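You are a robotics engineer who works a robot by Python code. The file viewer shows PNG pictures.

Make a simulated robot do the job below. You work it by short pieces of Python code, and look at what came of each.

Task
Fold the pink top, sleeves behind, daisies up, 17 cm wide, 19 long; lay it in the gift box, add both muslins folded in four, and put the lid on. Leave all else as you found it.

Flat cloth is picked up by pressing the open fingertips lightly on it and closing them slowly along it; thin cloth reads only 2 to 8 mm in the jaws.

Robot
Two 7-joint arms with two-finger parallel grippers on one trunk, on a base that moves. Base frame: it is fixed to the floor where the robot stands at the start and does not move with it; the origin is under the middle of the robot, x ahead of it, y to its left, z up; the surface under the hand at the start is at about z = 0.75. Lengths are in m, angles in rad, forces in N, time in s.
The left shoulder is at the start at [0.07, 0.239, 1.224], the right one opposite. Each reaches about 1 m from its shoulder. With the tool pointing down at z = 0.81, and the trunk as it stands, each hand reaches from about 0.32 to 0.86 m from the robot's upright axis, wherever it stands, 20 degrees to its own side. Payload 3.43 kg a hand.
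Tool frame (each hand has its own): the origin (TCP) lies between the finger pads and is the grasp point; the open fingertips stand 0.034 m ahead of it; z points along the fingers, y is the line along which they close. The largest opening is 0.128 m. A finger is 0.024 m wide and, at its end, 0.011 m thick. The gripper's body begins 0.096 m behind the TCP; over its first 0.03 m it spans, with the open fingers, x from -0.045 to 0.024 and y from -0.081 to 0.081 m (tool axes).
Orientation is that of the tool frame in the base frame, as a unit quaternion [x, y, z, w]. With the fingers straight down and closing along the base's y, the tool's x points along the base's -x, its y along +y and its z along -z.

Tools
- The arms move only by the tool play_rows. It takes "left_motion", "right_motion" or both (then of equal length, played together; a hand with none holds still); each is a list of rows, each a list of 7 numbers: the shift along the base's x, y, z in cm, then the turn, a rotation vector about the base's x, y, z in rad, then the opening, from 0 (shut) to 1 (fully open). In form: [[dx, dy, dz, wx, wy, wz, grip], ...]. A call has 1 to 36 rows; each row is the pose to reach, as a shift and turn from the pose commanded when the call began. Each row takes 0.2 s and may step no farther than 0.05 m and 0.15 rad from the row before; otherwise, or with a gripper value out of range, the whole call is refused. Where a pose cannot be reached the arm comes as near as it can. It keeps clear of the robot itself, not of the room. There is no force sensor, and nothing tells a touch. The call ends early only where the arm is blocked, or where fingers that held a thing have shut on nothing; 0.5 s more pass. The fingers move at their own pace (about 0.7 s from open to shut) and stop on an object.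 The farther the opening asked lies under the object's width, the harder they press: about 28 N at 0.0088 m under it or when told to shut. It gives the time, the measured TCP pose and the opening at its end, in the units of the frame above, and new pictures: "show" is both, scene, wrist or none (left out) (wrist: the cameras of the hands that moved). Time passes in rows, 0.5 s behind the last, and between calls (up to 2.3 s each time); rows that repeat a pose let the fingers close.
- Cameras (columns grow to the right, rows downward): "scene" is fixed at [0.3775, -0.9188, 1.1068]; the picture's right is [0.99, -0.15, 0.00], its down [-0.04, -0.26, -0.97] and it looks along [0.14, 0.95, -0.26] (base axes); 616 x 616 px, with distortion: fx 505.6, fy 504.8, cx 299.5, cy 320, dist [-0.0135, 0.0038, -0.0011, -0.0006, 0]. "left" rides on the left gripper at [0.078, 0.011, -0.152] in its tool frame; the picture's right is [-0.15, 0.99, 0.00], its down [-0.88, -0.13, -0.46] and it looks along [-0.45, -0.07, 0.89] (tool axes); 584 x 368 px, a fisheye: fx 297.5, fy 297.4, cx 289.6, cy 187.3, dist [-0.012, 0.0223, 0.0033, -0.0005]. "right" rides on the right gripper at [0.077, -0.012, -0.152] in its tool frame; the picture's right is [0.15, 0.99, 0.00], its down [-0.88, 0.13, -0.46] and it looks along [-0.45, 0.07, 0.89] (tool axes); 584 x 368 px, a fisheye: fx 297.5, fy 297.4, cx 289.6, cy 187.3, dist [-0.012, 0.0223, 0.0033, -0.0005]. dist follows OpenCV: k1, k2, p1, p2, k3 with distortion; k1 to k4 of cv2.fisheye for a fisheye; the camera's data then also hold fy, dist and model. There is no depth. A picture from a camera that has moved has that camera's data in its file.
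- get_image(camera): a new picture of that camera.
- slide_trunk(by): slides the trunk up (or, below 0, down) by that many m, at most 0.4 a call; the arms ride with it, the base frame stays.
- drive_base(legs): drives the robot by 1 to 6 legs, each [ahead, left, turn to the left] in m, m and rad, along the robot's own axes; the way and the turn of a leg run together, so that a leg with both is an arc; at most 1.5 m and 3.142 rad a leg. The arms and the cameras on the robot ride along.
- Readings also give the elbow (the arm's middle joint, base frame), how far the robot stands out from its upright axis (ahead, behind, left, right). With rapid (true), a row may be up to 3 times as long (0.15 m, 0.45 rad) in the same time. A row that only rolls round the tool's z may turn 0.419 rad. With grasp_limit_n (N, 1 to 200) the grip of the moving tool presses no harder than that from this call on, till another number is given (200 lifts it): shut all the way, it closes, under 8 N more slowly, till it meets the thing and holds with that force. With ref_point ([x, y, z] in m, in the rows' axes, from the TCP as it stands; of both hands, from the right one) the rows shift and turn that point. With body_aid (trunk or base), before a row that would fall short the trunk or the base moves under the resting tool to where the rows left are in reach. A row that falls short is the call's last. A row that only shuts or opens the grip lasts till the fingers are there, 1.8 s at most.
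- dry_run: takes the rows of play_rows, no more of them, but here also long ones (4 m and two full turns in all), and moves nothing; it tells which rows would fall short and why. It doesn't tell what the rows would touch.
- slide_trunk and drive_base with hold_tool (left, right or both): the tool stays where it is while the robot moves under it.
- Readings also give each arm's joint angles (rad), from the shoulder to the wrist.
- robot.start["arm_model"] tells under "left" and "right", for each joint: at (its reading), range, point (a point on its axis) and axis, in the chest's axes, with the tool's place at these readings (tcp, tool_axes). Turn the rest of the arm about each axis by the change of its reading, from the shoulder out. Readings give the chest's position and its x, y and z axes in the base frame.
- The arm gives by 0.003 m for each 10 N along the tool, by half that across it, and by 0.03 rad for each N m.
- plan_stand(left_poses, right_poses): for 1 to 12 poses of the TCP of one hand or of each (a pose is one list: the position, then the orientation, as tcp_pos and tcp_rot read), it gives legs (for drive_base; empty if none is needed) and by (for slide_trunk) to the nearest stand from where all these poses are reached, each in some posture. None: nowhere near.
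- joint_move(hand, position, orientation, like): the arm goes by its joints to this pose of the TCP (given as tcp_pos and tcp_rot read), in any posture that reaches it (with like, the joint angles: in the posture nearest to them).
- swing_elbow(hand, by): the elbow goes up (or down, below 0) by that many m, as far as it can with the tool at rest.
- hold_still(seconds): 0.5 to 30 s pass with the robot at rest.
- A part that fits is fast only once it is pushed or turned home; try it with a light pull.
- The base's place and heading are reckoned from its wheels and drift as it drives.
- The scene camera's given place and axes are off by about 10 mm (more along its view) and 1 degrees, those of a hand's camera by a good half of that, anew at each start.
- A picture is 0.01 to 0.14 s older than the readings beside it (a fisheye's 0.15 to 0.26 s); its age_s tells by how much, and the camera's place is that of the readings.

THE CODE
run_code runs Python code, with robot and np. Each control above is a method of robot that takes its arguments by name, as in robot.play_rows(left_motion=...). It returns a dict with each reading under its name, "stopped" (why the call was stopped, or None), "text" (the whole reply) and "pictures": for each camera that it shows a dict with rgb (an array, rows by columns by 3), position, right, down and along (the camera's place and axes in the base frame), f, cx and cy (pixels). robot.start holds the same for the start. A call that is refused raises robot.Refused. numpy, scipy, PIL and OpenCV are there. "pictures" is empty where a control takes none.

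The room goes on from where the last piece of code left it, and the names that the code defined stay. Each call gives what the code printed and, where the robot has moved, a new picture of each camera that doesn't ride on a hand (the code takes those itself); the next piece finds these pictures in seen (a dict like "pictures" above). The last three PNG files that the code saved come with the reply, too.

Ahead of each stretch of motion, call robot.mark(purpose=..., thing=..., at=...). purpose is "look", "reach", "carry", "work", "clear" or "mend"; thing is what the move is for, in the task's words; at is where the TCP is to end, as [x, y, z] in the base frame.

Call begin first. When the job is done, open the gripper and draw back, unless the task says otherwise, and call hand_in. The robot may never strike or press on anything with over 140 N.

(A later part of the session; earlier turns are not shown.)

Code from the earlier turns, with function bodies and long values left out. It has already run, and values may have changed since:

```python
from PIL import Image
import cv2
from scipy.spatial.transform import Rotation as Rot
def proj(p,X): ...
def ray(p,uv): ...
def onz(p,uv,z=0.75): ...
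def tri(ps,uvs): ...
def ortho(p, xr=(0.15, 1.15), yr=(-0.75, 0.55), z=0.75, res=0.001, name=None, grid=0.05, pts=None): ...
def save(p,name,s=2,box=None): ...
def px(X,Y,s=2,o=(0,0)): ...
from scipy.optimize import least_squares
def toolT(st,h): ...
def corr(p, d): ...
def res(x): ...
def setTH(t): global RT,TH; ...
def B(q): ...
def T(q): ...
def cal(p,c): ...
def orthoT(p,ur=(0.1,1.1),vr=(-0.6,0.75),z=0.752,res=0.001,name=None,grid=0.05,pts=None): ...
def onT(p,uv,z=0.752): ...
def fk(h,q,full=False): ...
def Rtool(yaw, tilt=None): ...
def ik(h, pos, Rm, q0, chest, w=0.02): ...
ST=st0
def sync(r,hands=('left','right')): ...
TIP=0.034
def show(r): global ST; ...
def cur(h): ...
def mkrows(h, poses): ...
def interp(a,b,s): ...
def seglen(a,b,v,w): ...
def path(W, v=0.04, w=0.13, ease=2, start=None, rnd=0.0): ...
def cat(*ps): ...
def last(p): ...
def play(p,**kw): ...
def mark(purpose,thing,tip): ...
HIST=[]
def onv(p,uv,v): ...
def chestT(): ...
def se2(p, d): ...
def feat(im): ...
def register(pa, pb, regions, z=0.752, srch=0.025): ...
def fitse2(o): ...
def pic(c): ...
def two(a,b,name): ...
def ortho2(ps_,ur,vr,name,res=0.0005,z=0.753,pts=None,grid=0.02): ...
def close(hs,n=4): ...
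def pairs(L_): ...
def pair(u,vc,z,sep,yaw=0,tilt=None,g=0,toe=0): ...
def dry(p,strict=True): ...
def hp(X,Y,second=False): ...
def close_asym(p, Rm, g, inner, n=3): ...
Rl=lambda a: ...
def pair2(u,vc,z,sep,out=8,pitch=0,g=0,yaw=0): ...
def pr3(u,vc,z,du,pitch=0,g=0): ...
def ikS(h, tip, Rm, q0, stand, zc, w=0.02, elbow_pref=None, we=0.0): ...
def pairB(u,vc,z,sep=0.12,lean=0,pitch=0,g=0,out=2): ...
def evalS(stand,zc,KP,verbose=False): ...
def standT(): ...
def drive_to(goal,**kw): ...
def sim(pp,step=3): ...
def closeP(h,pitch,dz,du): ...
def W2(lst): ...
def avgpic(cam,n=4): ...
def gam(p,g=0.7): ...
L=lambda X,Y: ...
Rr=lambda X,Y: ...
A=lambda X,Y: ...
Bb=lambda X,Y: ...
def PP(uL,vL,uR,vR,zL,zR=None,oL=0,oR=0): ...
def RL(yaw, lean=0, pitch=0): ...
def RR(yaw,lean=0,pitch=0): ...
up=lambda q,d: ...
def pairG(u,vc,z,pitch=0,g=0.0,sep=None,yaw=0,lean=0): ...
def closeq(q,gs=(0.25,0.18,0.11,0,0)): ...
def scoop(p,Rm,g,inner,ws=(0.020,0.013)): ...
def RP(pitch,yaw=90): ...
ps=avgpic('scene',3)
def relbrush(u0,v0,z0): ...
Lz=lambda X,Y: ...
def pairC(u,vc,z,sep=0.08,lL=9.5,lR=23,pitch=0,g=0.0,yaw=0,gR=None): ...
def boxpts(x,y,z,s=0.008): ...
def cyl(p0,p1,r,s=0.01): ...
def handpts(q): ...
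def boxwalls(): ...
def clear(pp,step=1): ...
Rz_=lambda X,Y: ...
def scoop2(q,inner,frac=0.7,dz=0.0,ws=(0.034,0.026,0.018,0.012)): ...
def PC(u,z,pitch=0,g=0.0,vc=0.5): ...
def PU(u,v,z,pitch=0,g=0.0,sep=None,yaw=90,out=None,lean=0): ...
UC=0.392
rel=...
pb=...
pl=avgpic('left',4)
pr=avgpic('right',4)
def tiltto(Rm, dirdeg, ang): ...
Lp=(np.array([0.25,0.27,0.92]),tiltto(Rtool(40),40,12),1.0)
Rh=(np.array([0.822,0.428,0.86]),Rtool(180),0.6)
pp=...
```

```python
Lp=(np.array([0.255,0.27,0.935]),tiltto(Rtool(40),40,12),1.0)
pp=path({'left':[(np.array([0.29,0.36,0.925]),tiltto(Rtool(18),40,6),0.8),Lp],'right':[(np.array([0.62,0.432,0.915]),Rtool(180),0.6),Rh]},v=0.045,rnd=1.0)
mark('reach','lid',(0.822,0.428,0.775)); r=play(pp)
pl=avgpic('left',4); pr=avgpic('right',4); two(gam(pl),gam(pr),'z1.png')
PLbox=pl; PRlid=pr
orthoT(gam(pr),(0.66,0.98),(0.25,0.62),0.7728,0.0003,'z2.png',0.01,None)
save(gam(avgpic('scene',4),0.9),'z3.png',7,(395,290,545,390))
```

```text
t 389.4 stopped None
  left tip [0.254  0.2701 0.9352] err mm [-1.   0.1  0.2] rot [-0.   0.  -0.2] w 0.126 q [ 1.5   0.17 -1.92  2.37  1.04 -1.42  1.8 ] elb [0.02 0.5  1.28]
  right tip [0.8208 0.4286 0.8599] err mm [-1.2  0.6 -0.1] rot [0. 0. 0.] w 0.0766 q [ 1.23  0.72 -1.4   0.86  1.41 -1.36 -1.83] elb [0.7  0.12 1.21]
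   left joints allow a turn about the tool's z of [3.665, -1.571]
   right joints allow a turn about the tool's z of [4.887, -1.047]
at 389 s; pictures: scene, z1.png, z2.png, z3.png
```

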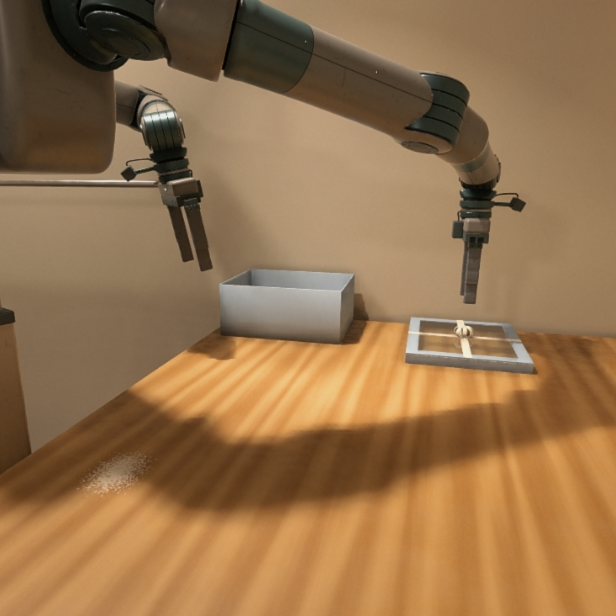

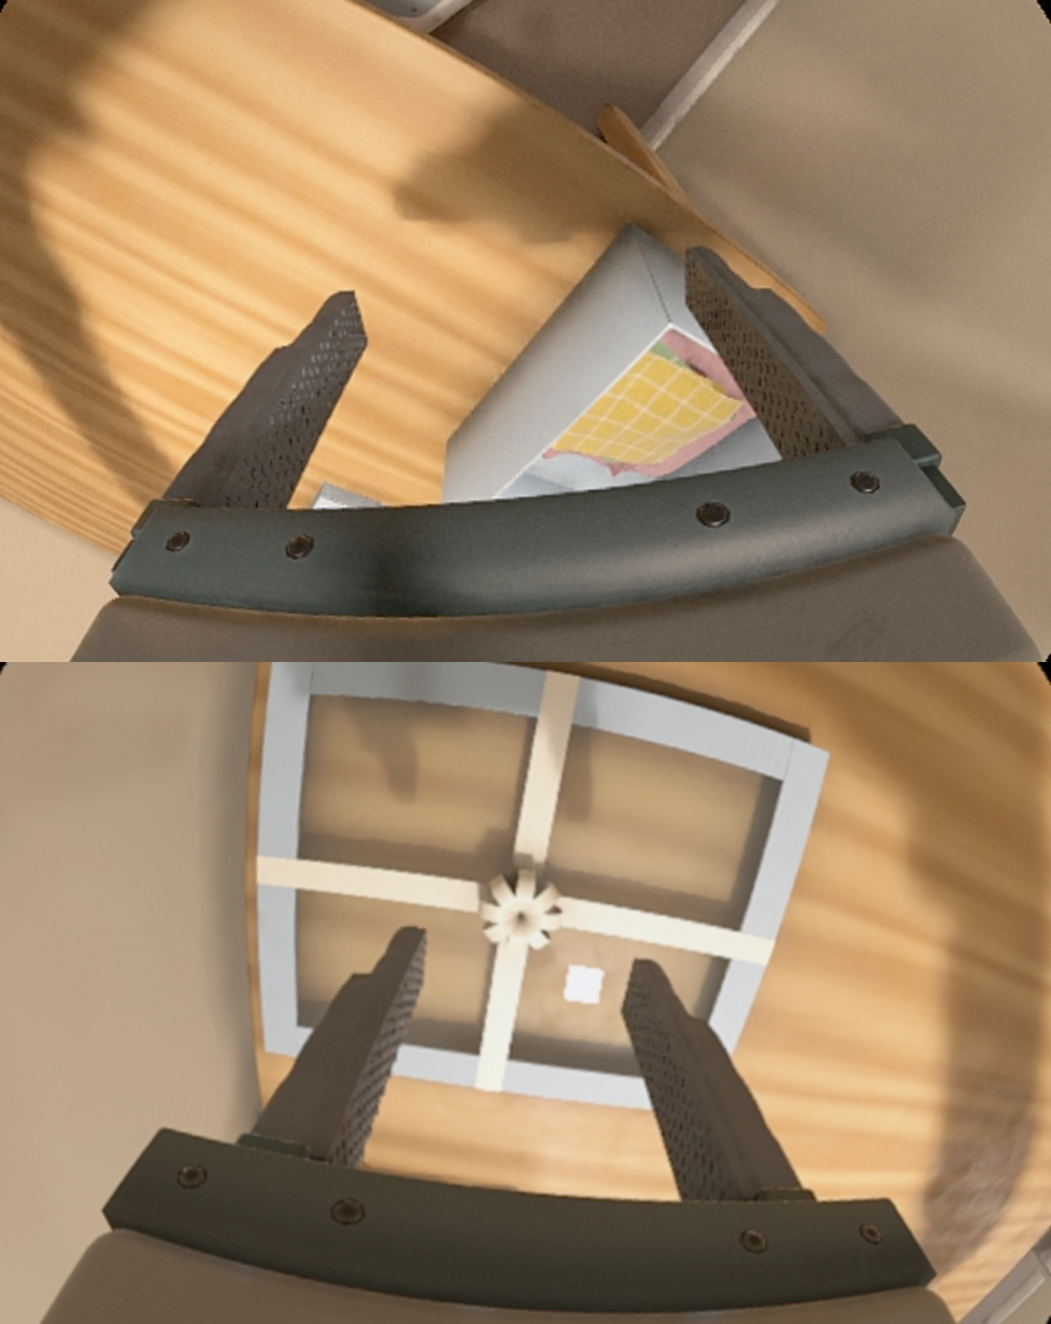

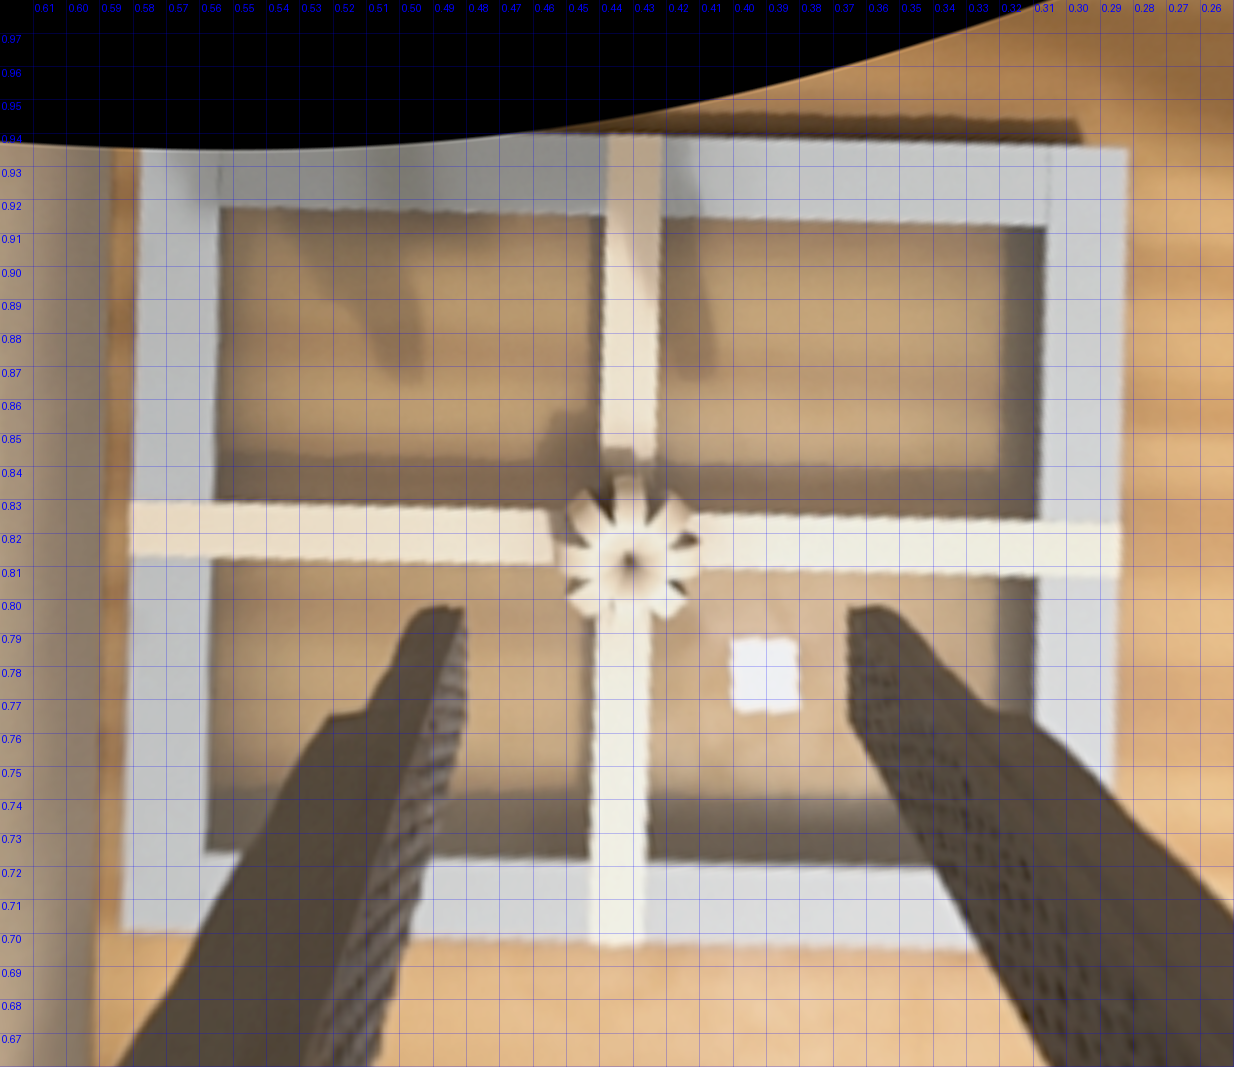

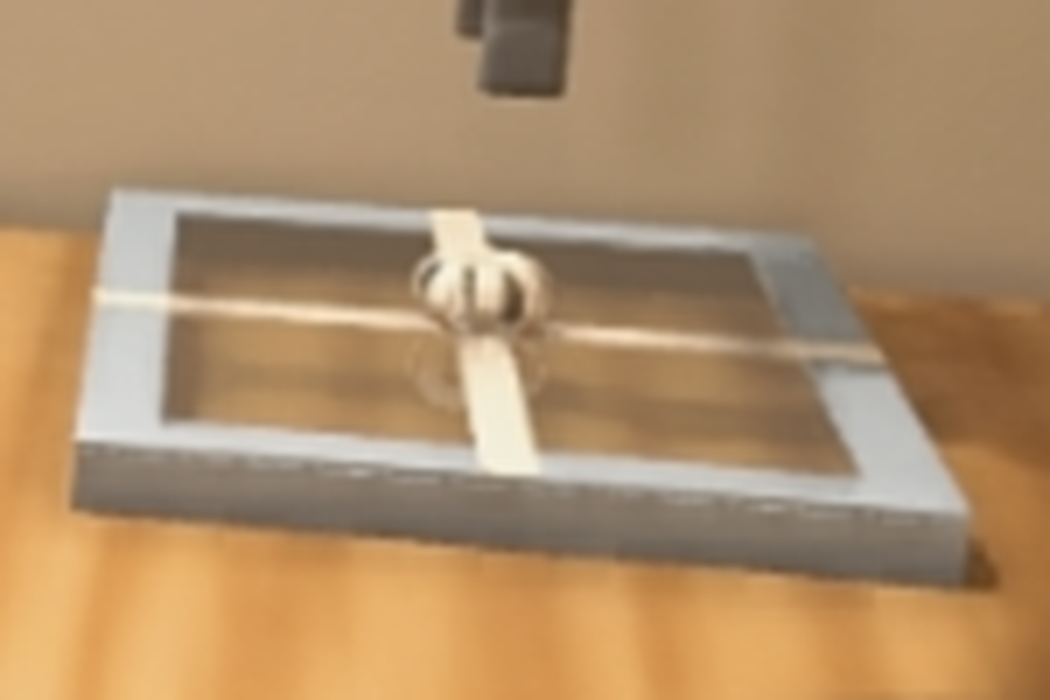

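```python
Rk=Rtool(178.8); kp=np.array([0.8188,0.4320,0.7755])
pa=path({'right':[(kp+[0,0,0.035],Rk,0.5),(kp,Rk,0.48)]},v=0.022,rnd=0.5); sim(pa,2); dry(pa); r=play(pa)
pr=avgpic('right',2); PRk0=pr
r=play({'right':[(kp,Rk,0.0)]*3},grasp_limit_n=10)
pr=avgpic('right',3); two(gam(PRk0),gam(pr),'z1.png')
```

```text
right q end [ 1.13  0.54 -1.39  0.49  1.44 -1.23 -2.01] q4 0.49 0.78 elbow min [0.65 0.13 1.16] max [0.69 0.16 1.2 ] err 0.0
dry 6 every row is in reach
t 391.3 stopped None
  left tip [0.254  0.2701 0.9353] err mm [-1.   0.1  0.3] rot [-0.   0.  -0.2] w 0.126 q [ 1.5   0.16 -1.92  2.37  1.04 -1.42  1.8 ] elb [0.02 0.5  1.28]
  right tip [0.8175 0.4329 0.7754] err mm [-1.3  0.9 -0.1] rot [0.  0.  0.1] w 0.0615 q [ 1.13  0.58 -1.37  0.58  1.4  -1.24 -1.95] elb [0.66 0.15 1.16]
   right joints allow a turn about the tool's z of [4.887, -1.047]
t 394.4 stopped None
  left tip [0.254  0.2702 0.9352] err mm [-1.   0.2  0.2] rot [-0.   0.  -0.2] w 0.126 q [ 1.5   0.17 -1.92  2.37  1.04 -1.42  1.8 ] elb [0.02 0.5  1.28]
  right tip [0.8178 0.4322 0.7753] err mm [-1.2  0.3 -0.2] rot [-0.1 -0.2  0.2] w 0.0395 q [ 1.13  0.58 -1.37  0.59  1.4  -1.24 -1.94] elb [0.66 0.15 1.16]
   right joints allow a turn about the tool's z of [4.887, -1.047]
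at 394 s; pictures: scene, z1.png
```

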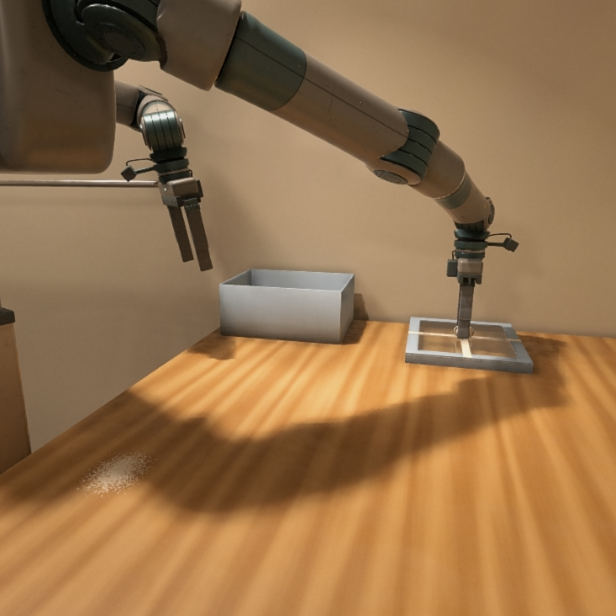

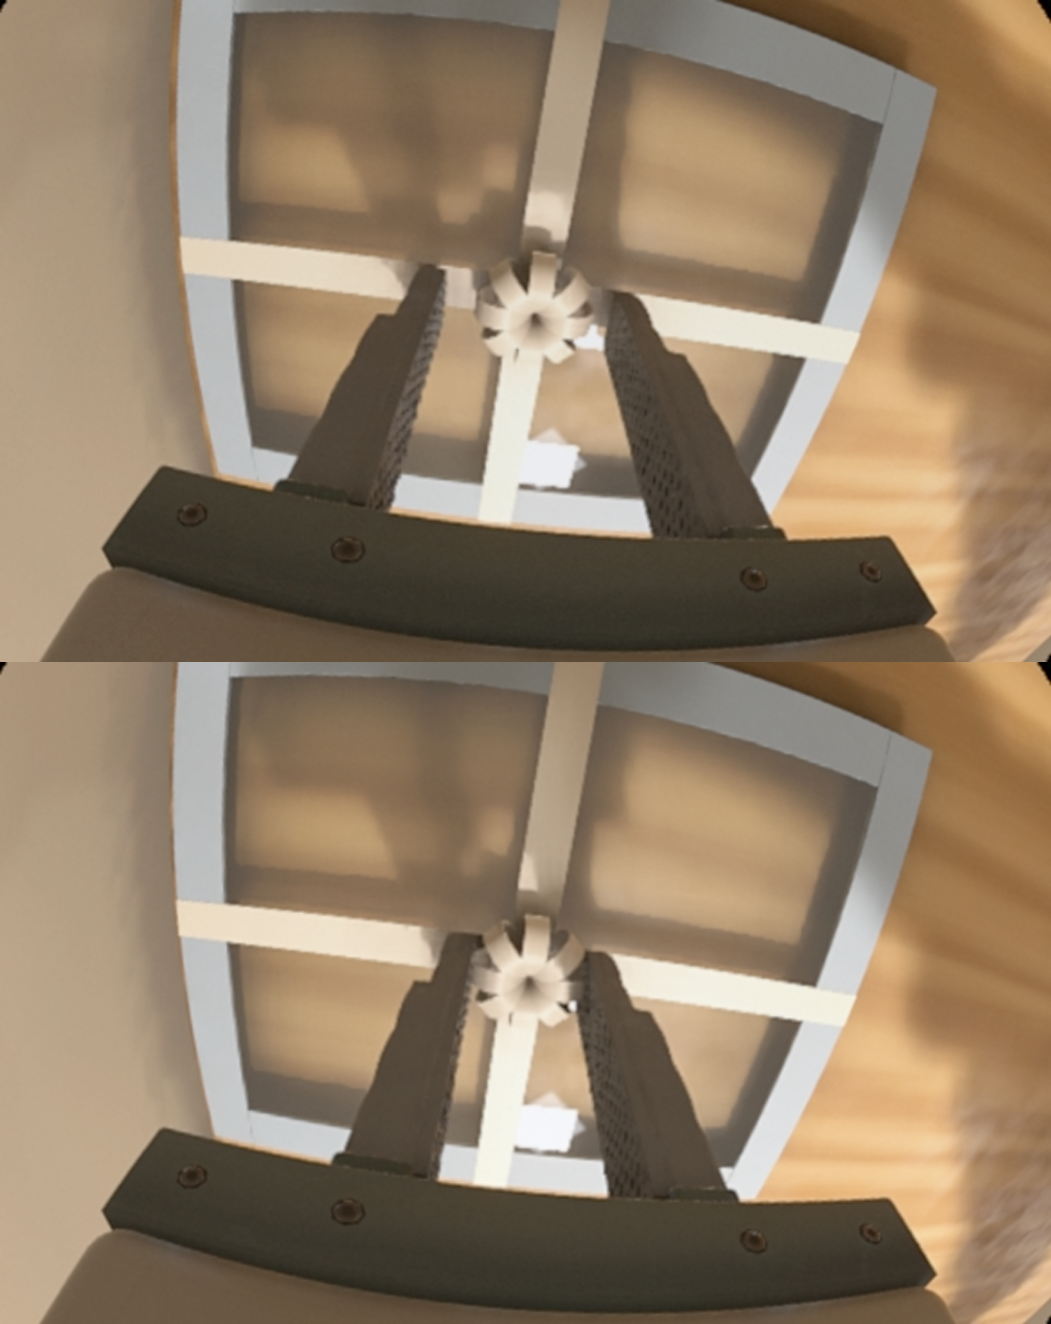

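```python
from scipy.ndimage import map_coordinates, gaussian_filter
def projT(p,P):
    P=np.atleast_2d(P); d=P-T(p['position']); x=d@T(p['right']); y=d@T(p['down']); z=d@T(p['along'])
    if p['model']=='fisheye':
        rr=np.hypot(x,y); th=np.arctan2(rr,z); k=p['dist']; td=th*(1+k[0]*th**2+k[1]*th**4+k[2]*th**6+k[3]*th**8)
        return np.c_[p['cx']+p['f']*td*x/rr,p['cy']+p['fy']*td*y/rr]
    K=np.array([[p['f'],0,p['cx']],[0,p['fy'],p['cy']],[0,0,1.]])
    return cv2.projectPoints(np.c_[x,y,z],np.zeros(3),np.zeros(3),K,np.array(p['dist'],float))[0].reshape(-1,2)
def handmask(p,h,st):
    tc,Rm=toolT(st,h); tp=T(tc+Rm[:,2]*TIP); R_=RT.T@Rm; P=handpts((tp,R_,st[h+'_gripper_width']/0.128))
    loc=(P-(tp-R_[:,2]*TIP))@R_; P=P[(loc[:,2]>-0.125)&(loc[:,0]<0.04)]
    m=np.zeros(p['rgb'].shape[:2],np.uint8)
    for a in projT(p,P): cv2.circle(m,(int(a[0]),int(a[1])),11,1,-1)
    m[292:]=1
    return m>0
LIDL,LIDW,FR=0.2975,0.242,0.0238
def lid_edges():   # lid frame: x along the long side, y along the short side, z=0 on top
    a,b=LIDL/2,LIDW/2; E=[]
    for aa,bb in ((a,b),(a-FR,b-FR)):
        for s in (1,-1):
            for t0,t1 in ((-0.95,-0.15),(0.15,0.95)):
                E.append(((t0*aa,s*bb,0),(t1*aa,s*bb,0))); E.append(((s*aa,t0*bb,0),(s*aa,t1*bb,0)))
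    return np.array(E,float)
def fit_edges(views,E,c0,R0_,dof=(0,1,2,3,4,5),rng=(5,3,2),name=None):
    x=np.zeros(6); ts=np.linspace(0,1,9); P0=(E[:,0,None]*(1-ts)[None,:,None]+E[:,1,None]*ts[None,:,None]).reshape(-1,3); D0=np.repeat(E[:,1]-E[:,0],9,0); D0/=np.linalg.norm(D0,axis=1,keepdims=True)
    def pose(x): return c0+x[:3],Rot.from_rotvec(x[3:]).as_matrix()@R0_
    ims=[gaussian_filter(p['rgb'].astype(float),(0.7,0.7,0)) for p,m in views]
    for rg in rng:
        c,R_=pose(x); obs=[]
        for (p,m),im in zip(views,ims):
            a=projT(p,P0@R_.T+c); b=projT(p,(P0+D0*0.001)@R_.T+c); t=b-a; t/=np.linalg.norm(t,axis=1,keepdims=True); n=np.c_[-t[:,1],t[:,0]]
            H,W_=im.shape[:2]; ok=(a[:,0]>8)&(a[:,0]<W_-8)&(a[:,1]>5)&(a[:,1]<H-8)
            if m is not None: ok[ok]&=~m[a[ok,1].astype(int),a[ok,0].astype(int)]
            s=np.arange(-rg,rg+0.01,0.125); q=a[:,None]+n[:,None]*s[None,:,None]
            pr_=np.stack([map_coordinates(im[...,k],[q[...,1],q[...,0]],order=3,mode='nearest') for k in range(3)],-1)
            g=np.linalg.norm(np.gradient(pr_,0.125,axis=1),axis=-1); j=g.argmax(1); ok&=(g.max(1)>5)&(j>0)&(j<len(s)-1)
            obs.append((p,ok,a+n*s[j][:,None],n))
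        def f(y):
            xx=x.copy(); xx[list(dof)]=y; c,R_=pose(xx)
            return np.concatenate([((projT(p,P0@R_.T+c)-o)*n).sum(1)[ok] for p,ok,o,n in obs])
        s_=least_squares(f,x[list(dof)],loss='soft_l1',f_scale=0.4,x_scale=0.001); x[list(dof)]=s_.x
    c,R_=pose(x)
    if name:
        o_=[]
        for p,ok,o,n in obs:
            im=cv2.resize(gam(p)['rgb'],None,fx=2,fy=2,interpolation=cv2.INTER_CUBIC)
            for a_,k in zip(projT(p,P0@R_.T+c),ok):
                if np.all(np.abs(a_)<2000): cv2.circle(im,(int(round(a_[0]*2+0.5)),int(round(a_[1]*2+0.5))),1,(255,0,0) if k else (0,0,255),-1)
            o_.append(im)
        w=max(i.shape[1] for i in o_); Image.fromarray(np.vstack([np.pad(i,((0,0),(0,w-i.shape[1]),(0,0))) for i in o_])).save(name)
    print('fit c',c.round(4),'euler xyz',Rot.from_matrix(R_).as_euler('xyz',degrees=True).round(2),'n',len(s_.fun),'med px',np.median(np.abs(s_.fun)).round(2))
    return c,R_
Rl0=Rot.from_euler('z',88.8,degrees=True).as_matrix()
st_h=[x for x in HIST if x[0]=='right' and abs(x[2]['time']-389.4)<0.3][-1][2]
cA,RA=fit_edges([(PRlid,handmask(PRlid,'right',st_h))],lid_edges(),np.array([0.818,0.4323,0.7728]),Rl0)
cA,RA=fit_edges([(PRlid,handmask(PRlid,'right',st_h))],lid_edges(),np.array([0.818,0.4323,0.7728]),Rl0,dof=(0,1,5))
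cB,RB=fit_edges([(pr,handmask(pr,'right',ST))],lid_edges(),np.array([0.818,0.4335,0.7728]),Rl0,name='z1.png')
cB2,RB2=fit_edges([(pr,handmask(pr,'right',ST))],lid_edges(),np.array([0.818,0.4335,0.7728]),Rl0,dof=(0,1,5))
def tipT(h,st=None):
    tc,Rm=toolT(st or ST,h); return T(tc+Rm[:,2]*TIP),RT.T@Rm
tp,Rt_=tipT('right'); LID_IN=(Rt_.T@(cB-tp),Rt_.T@RB); LID_IN2=(Rt_.T@(cB2-tp),Rt_.T@RB2); print(LID_IN[0].round(4),LID_IN2[0].round(4))
```

```text
fit c [0.8184 0.4323 0.7717] euler xyz [ 2.900e-01 -4.000e-02  8.871e+01] n 95 med px 0.13
fit c [0.8183 0.4322 0.7728] euler xyz [ 0.    0.   88.74] n 95 med px 0.37
fit c [0.8191 0.4323 0.7709] euler xyz [ 4.000e-02 -3.800e-01  8.873e+01] n 92 med px 0.21
fit c [0.8188 0.4317 0.7728] euler xyz [ 0.    0.   88.62] n 68 med px 0.19
[ 0.0013 -0.0001  0.0044] [0.001  0.0005 0.0025]
at 394 s; pictures: z1.png
```

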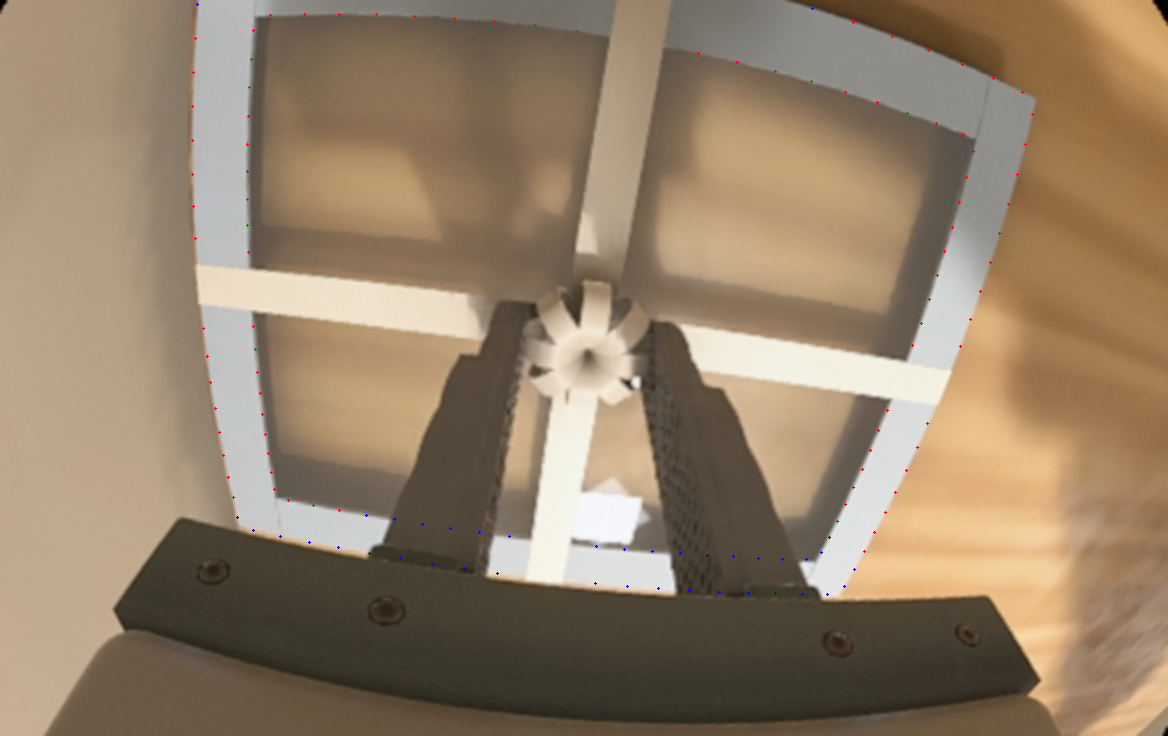

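```python
LIDL,LIDW,FR=0.2955,0.2404,0.0236
mark('carry','lid',(0.404,0.49,0.885))
pa=path({'right':[(np.array([0.805,0.423,0.835]),Rk,0.0)]},v=0.025); dry(pa); r=play(pa)
def lidfit(name=None,extra=None):
    pr=avgpic('right',3); tp,Rt_=tipT('right')
    c,R_=fit_edges([(pr,handmask(pr,'right',ST))],lid_edges(),tp+Rt_@LID_IN2[0],Rt_@LID_IN2[1],name=name,rng=(6,3,2))
    print(' in hand',(Rt_.T@(c-tp)).round(4),np.degrees(Rot.from_matrix((Rt_.T@R_)@LID_IN2[1].T).as_rotvec()).round(2)); return pr,c,R_
pr,c,R_=lidfit('z1.png')
save(gam(avgpic('scene',3),0.9),'z2.png',5,(385,260,555,390))
```

```text
dry 5 every row is in reach
t 395.8 stopped None
  left tip [0.2541 0.2702 0.9352] err mm [-0.9  0.3  0.2] rot [-0.   0.  -0.2] w 0.126 q [ 1.5   0.17 -1.92  2.37  1.04 -1.42  1.8 ] elb [0.02 0.5  1.28]
  right tip [0.8035 0.4226 0.8352] err mm [-1.6 -0.3  0.2] rot [-0.1 -0.2  0.1] w 0.0395 q [ 1.19  0.73 -1.41  0.92  1.4  -1.32 -1.75] elb [0.7  0.11 1.2 ]
   right joints allow a turn about the tool's z of [4.712, -1.222]
fit c [0.8053 0.4229 0.8322] euler xyz [ 6.000e-02 -2.900e-01  8.871e+01] n 94 med px 0.13
 in hand [ 0.0017 -0.0003  0.003 ] [ 0.29 -0.06 -0.19]
at 396 s; pictures: scene, z1.png, z2.png
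```

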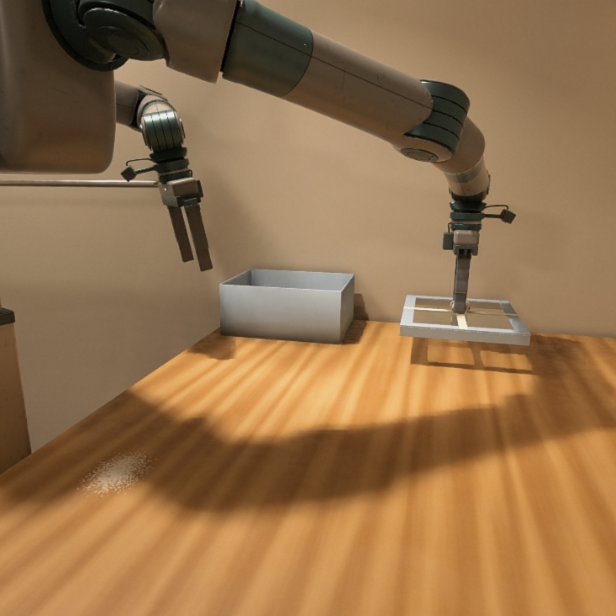

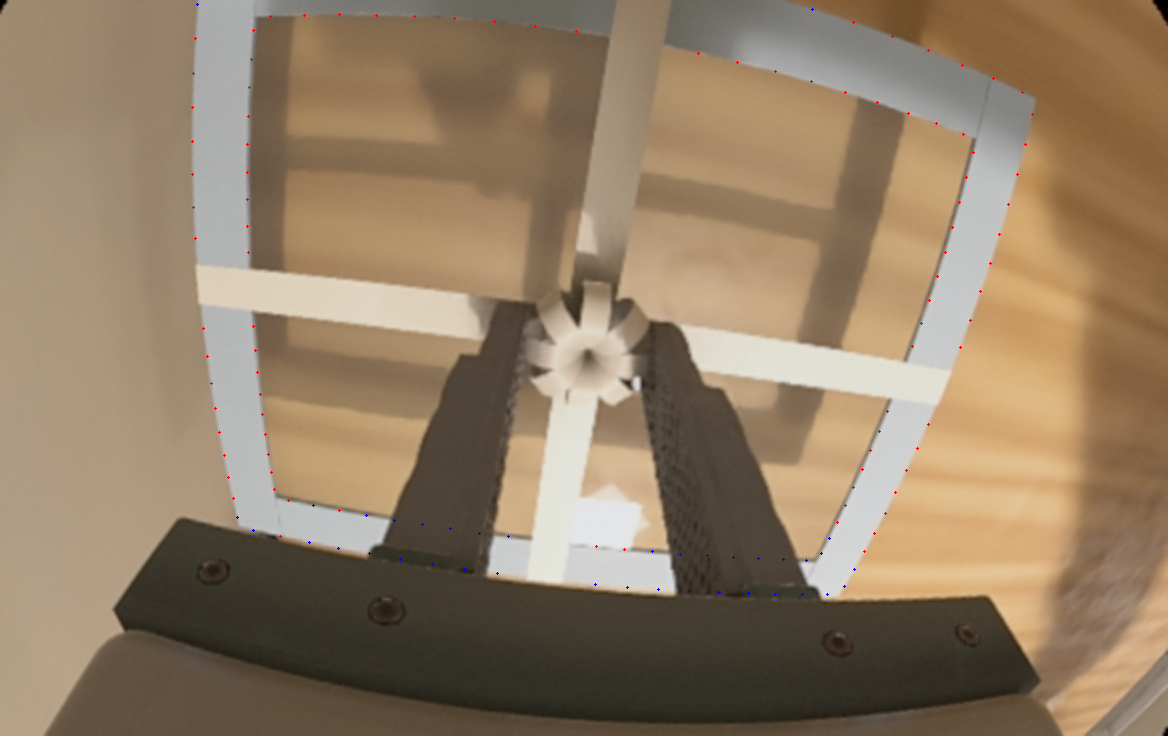

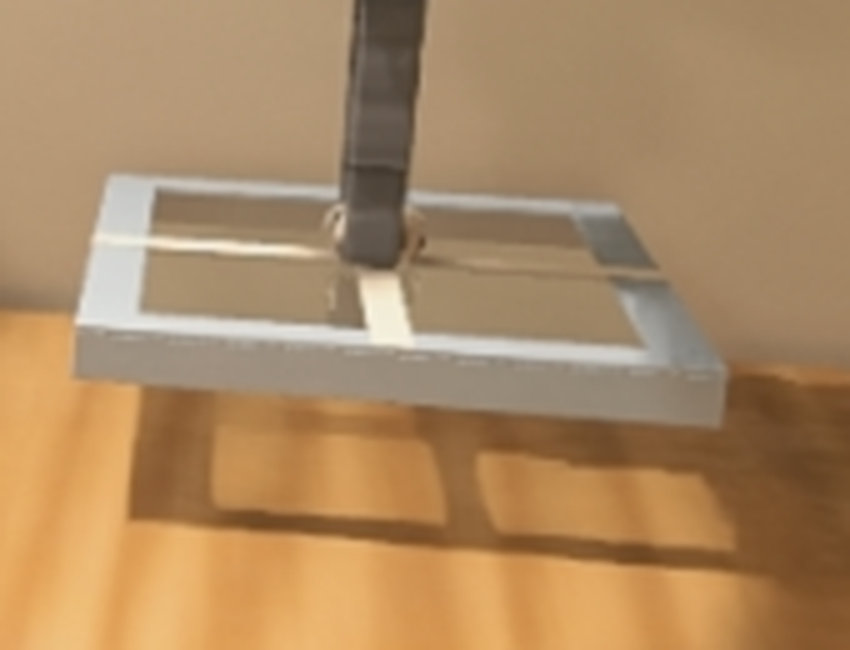

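```python
W=[(np.array([0.775,0.405,0.915]),Rtool(170),0.0),(np.array([0.62,0.405,0.935]),Rtool(125),0.0),(np.array([0.475,0.452,0.93]),Rtool(94),0.0),(np.array([0.404,0.4905,0.92]),Rtool(89.7),0.0)]
pa=path({'right':W},v=0.035,w=0.11,rnd=1.0)
cs=np.array([[sx*LIDL/2,sy*LIDW/2,-0.0228] for sx in (1,-1) for sy in (1,-1)])
for q in pa['right']:
    P=cs@(q[1]@LID_IN2[1]).T+q[0]+q[1]@LID_IN2[0]; print(P[:,0].min().round(3),P[:,1].max().round(3),P[:,2].min().round(3),end=' | ')
clear(pa,3); sim(pa,2); dry(pa); r=play(pa)
pr,c,R_=lidfit()
pl=avgpic('left',3); two(gam(pl),gam(pr),'z1.png')
ps=avgpic('scene',4); save(gam(ps,0.9),'z2.png',7,(205,235,370,350))
```

```text
0.675 0.573 0.82 | 0.661 0.573 0.841 | 0.64 0.573 0.87 | 0.613 0.577 0.887 | 0.581 0.584 0.893 | 0.549 0.59 0.896 | 0.52 0.593 0.899 | 0.493 0.595 0.901 | 0.468 0.594 0.904 | 0.445 0.591 0.907 | 0.421 0.589 0.908 | 0.396 0.59 0.908 | 0.372 0.59 0.907 | 0.351 0.588 0.906 | 0.331 0.584 0.905 | 0.31 0.585 0.902 | 0.284 0.596 0.898 | 0.266 0.604 0.895 | 0.254 0.611 0.894 | hand-hand min 0.152 at 18 | max v L 0.568 R 0.542 | box L 0.088 R 0.059
right q end [ 1.2   0.39 -1.36  1.55  1.23 -1.63  0.74] q4 0.91 1.66 elbow min [0.61 0.07 1.18] max [0.73 0.22 1.23] err 0.0
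dry 19 every row is in reach
time: 397.1
left_tcp_pos: [0.3311, 0.1517, 0.9683]
left_tcp_rot: [-0.152, 0.983, 0.016, 0.103]
left_gripper_width: 0.126
left_joint angles: [1.503, 0.166, -1.927, 2.372, 1.044, -1.414, 1.803]
left_elbow: [0.212, 0.457, 1.279]
right_tcp_pos: [0.8694, 0.0841, 0.9369]
right_tcp_rot: [0.96, -0.28, 0.0, 0.0]
right_gripper_width: 0.0246
right_joint angles: [1.264, 0.841, -1.417, 1.215, 1.401, -1.424, -1.414]
right_elbow: [0.702, -0.21, 1.23]
right joints allow a turn about the tool's z of: [4.363, -1.571]
trunk travel left (down, up): [-0.799, 0.141]
robot x, y, heading: [0.061, -0.0888, 0.791]
stands out: [0.76, 0.3, 0.36, 0.61]
chest position: [0.0679, -0.0901, 1.3186]
chest axes: [[0.7034, 0.7108, -0.0045], [-0.7108, 0.7034, 0.0016], [0.0043, 0.0021, 1.0]]
stopped in row 4 (right hand): the held thing left the tool; the commanded pose is now the measured one
t 397.1 stopped stopped in row 4 (right hand): the held thing left the tool; the commanded pose is now the measured one
  left tip [0.2542 0.2705 0.935 ] err mm [-0.8  0.5  0. ] rot [-0.   0.  -0.1] w 0.126 q [ 1.5   0.17 -1.93  2.37  1.04 -1.41  1.8 ] elb [0.02 0.5  1.28]
  right tip [0.7725 0.4077 0.9029] err mm [368.5 -82.8 -17.1] rot [ 0.   0.  80.1] w 0.0246 q [ 1.26  0.84 -1.42  1.22  1.4  -1.42 -1.41] elb [0.73 0.07 1.23]
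   right joints allow a turn about the tool's z of [4.363, -1.571]
   stopped in row 4 (right hand) the held thing left the tool; the commanded pose is now the measured one
Traceback (most recent call last):
  File "code144", line 6, in <module>
    clear(pa,3); sim(pa,2); dry(pa); r=play(pa)
                                       ~~~~^^^^
  File "code8", line 61, in play
    print(r['text']); show(r); sync(r,list(p)); raise RuntimeError('stopped')
                                                ^^^^^^^^^^^^^^^^^^^^^^^^^^^^^
RuntimeError: stopped
at 397 s; pictures: scene
```

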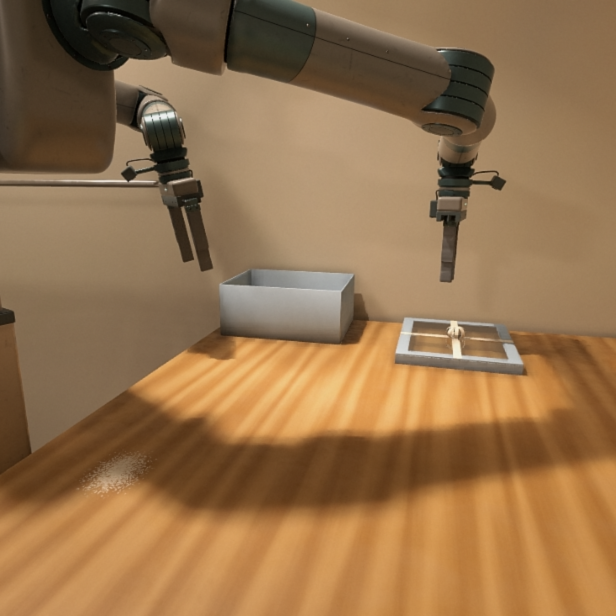

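```python
import inspect
pr=avgpic('right',3); ps=avgpic('scene',3); pl=avgpic('left',3)
save(gam(pr),'r.png',2); save(gam(ps),'s.png',1.6); save(gam(pl),'l.png',2)
print(LID_IN2, TIP, LIDL, LIDW, FR)
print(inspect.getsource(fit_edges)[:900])
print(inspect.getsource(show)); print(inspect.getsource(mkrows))
```

```text
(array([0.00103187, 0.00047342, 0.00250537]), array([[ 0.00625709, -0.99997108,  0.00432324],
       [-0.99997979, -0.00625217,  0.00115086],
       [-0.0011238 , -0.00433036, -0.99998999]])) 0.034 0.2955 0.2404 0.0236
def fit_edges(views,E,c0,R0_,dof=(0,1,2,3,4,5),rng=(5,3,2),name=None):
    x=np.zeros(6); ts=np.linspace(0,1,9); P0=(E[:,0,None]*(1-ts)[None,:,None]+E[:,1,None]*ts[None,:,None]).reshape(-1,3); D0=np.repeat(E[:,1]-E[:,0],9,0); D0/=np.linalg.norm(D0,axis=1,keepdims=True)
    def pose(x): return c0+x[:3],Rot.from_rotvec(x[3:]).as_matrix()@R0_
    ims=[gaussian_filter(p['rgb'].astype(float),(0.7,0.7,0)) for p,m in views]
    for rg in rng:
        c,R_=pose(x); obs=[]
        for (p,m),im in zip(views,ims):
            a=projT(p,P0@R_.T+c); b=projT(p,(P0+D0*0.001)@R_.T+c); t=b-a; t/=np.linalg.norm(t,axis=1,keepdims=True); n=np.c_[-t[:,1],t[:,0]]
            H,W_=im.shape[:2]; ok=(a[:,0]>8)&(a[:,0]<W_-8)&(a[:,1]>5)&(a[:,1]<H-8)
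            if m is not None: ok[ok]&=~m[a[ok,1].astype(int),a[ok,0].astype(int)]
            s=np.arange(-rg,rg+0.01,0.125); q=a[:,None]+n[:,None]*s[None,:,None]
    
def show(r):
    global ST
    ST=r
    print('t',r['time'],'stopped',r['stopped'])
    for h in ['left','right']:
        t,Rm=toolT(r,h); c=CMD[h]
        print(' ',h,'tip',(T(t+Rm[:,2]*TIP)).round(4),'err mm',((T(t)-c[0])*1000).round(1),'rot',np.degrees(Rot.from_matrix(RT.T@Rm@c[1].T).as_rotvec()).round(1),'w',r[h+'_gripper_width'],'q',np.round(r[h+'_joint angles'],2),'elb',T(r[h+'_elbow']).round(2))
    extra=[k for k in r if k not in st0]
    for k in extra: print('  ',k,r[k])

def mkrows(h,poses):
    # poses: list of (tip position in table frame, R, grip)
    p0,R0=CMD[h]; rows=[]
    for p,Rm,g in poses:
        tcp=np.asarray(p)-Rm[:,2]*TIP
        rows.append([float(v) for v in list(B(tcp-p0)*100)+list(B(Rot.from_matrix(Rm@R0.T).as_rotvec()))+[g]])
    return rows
at 398 s; pictures: r.png, s.png, l.png
```

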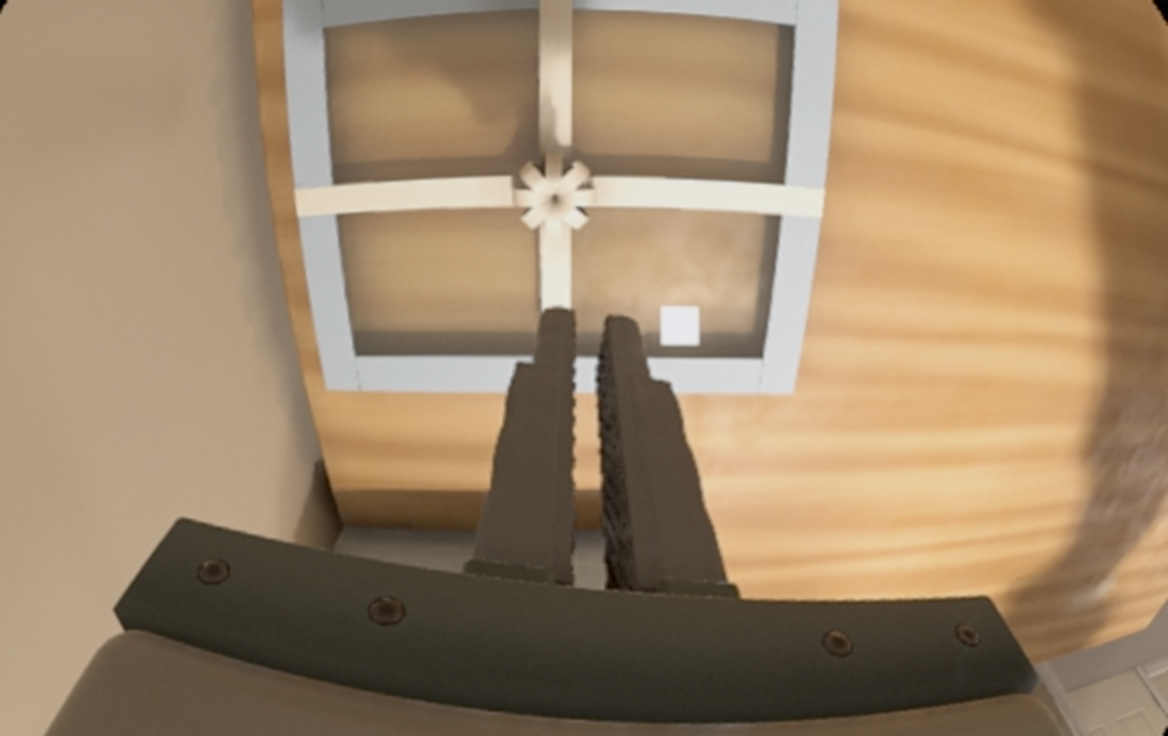

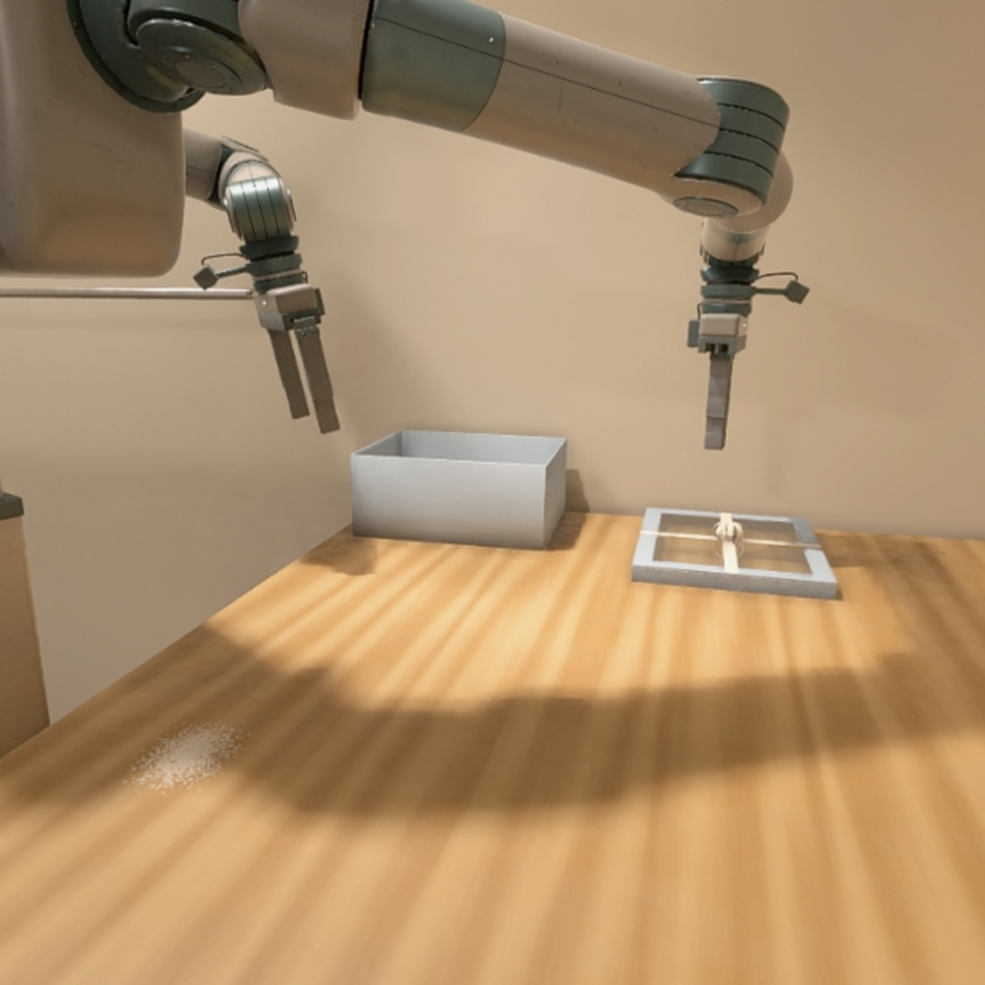

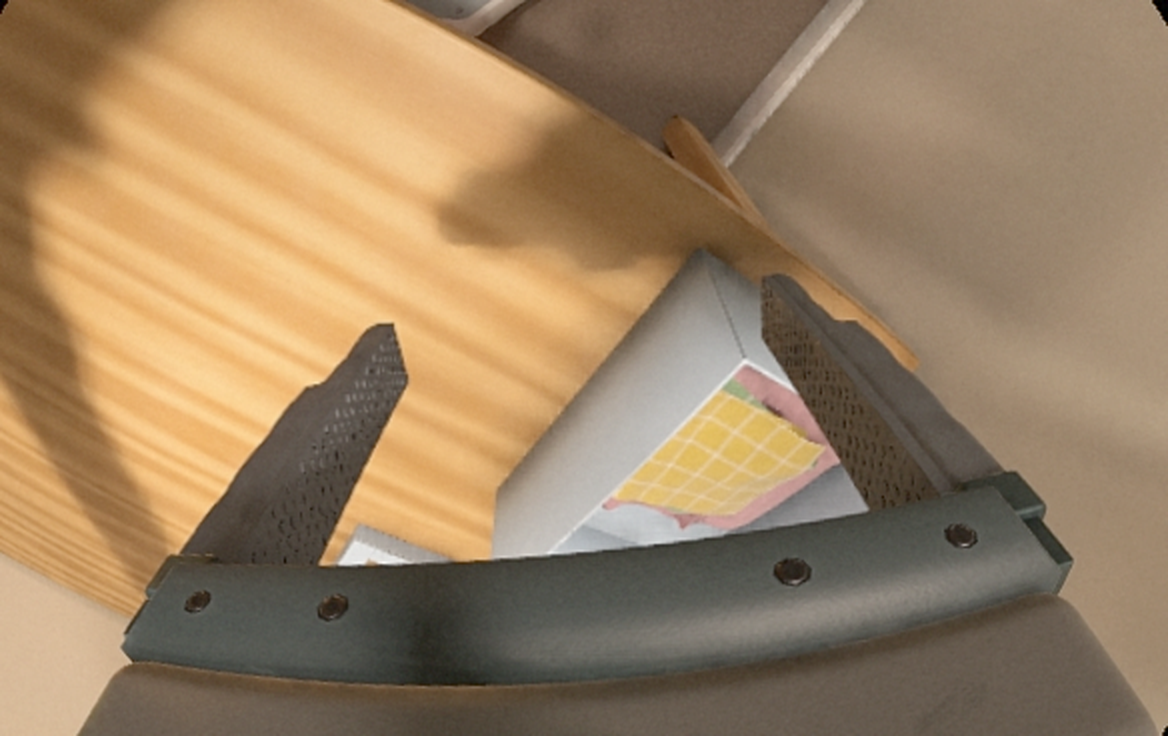

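```python
c0=onT(pr,(277.5,99),0.79) if True else None
print(c0)
c0=np.array([c0[0],c0[1],0.7728])
# corners for initial guess
for uv in [(163.5,194.5),(397,196.5)]: print(onT(pr,uv,0.7728))
names=[k for k,v in globals().items() if isinstance(v,dict) and 'rgb' in v]
print(names[-30:])
save(gam(pr),'r.png',10,(240,60,320,140)); save(gam(ps),'s.png',14,(425,300,485,360))
```

```text
[[0.79978029 0.4217548  0.79      ]]
Traceback (most recent call last):
  File "code147", line 3, in <module>
    c0=np.array([c0[0],c0[1],0.7728])
                       ~~^^^
IndexError: index 1 is out of bounds for axis 0 with size 1
at 398 s; pictures: none, as the robot has not moved
```

```python
c0=onT(pr,(277.5,99),0.79)[0]; c0[2]=0.7728
A=[onT(pr,uv,0.7728)[0] for uv in [(163.5,194.5),(397,196.5)]]; print(A, np.degrees(np.arctan2(*(A[0]-A[1])[[1,0]])), np.linalg.norm(A[0]-A[1]))
names=[k for k,v in globals().items() if isinstance(v,dict) and 'rgb' in v]
print(names[-30:])
save(gam(pr),'r.png',10,(240,60,320,140)); save(gam(ps),'s.png',14,(425,300,485,360))
yw=np.degrees(np.arctan2(*(A[0]-A[1])[[1,0]]))
cL,RL=fit_edges([(pr,handmask(pr,'right',ST))],lid_edges(),c0,Rot.from_euler('z',yw,degrees=True).as_matrix(),dof=(0,1,5),rng=(6,4,3,2),name='f.png')
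```

```text
[array([0.68598622, 0.57472283, 0.7728    ]), array([0.67417256, 0.27793748, 0.7728    ])] 87.7205219984811 0.297020376760794
['p', 'S', 'Sc', 'Rc', 'Lc', 'pl', 'ps', 'a', 'b', 'pr', 'pr_hi', 'pl_b', 'pr_b', 'PL_top', 'PR_top', 'po', 'pl2', 'pr2', 'PLg', 'PRg', 'PLy', 'PRy', 'PLbox', 'PRlid', 'PRk0']
fit c [0.8009 0.4226 0.7728] euler xyz [ 0.    0.   87.75] n 100 med px 0.23
at 398 s; pictures: r.png, s.png, f.png
```

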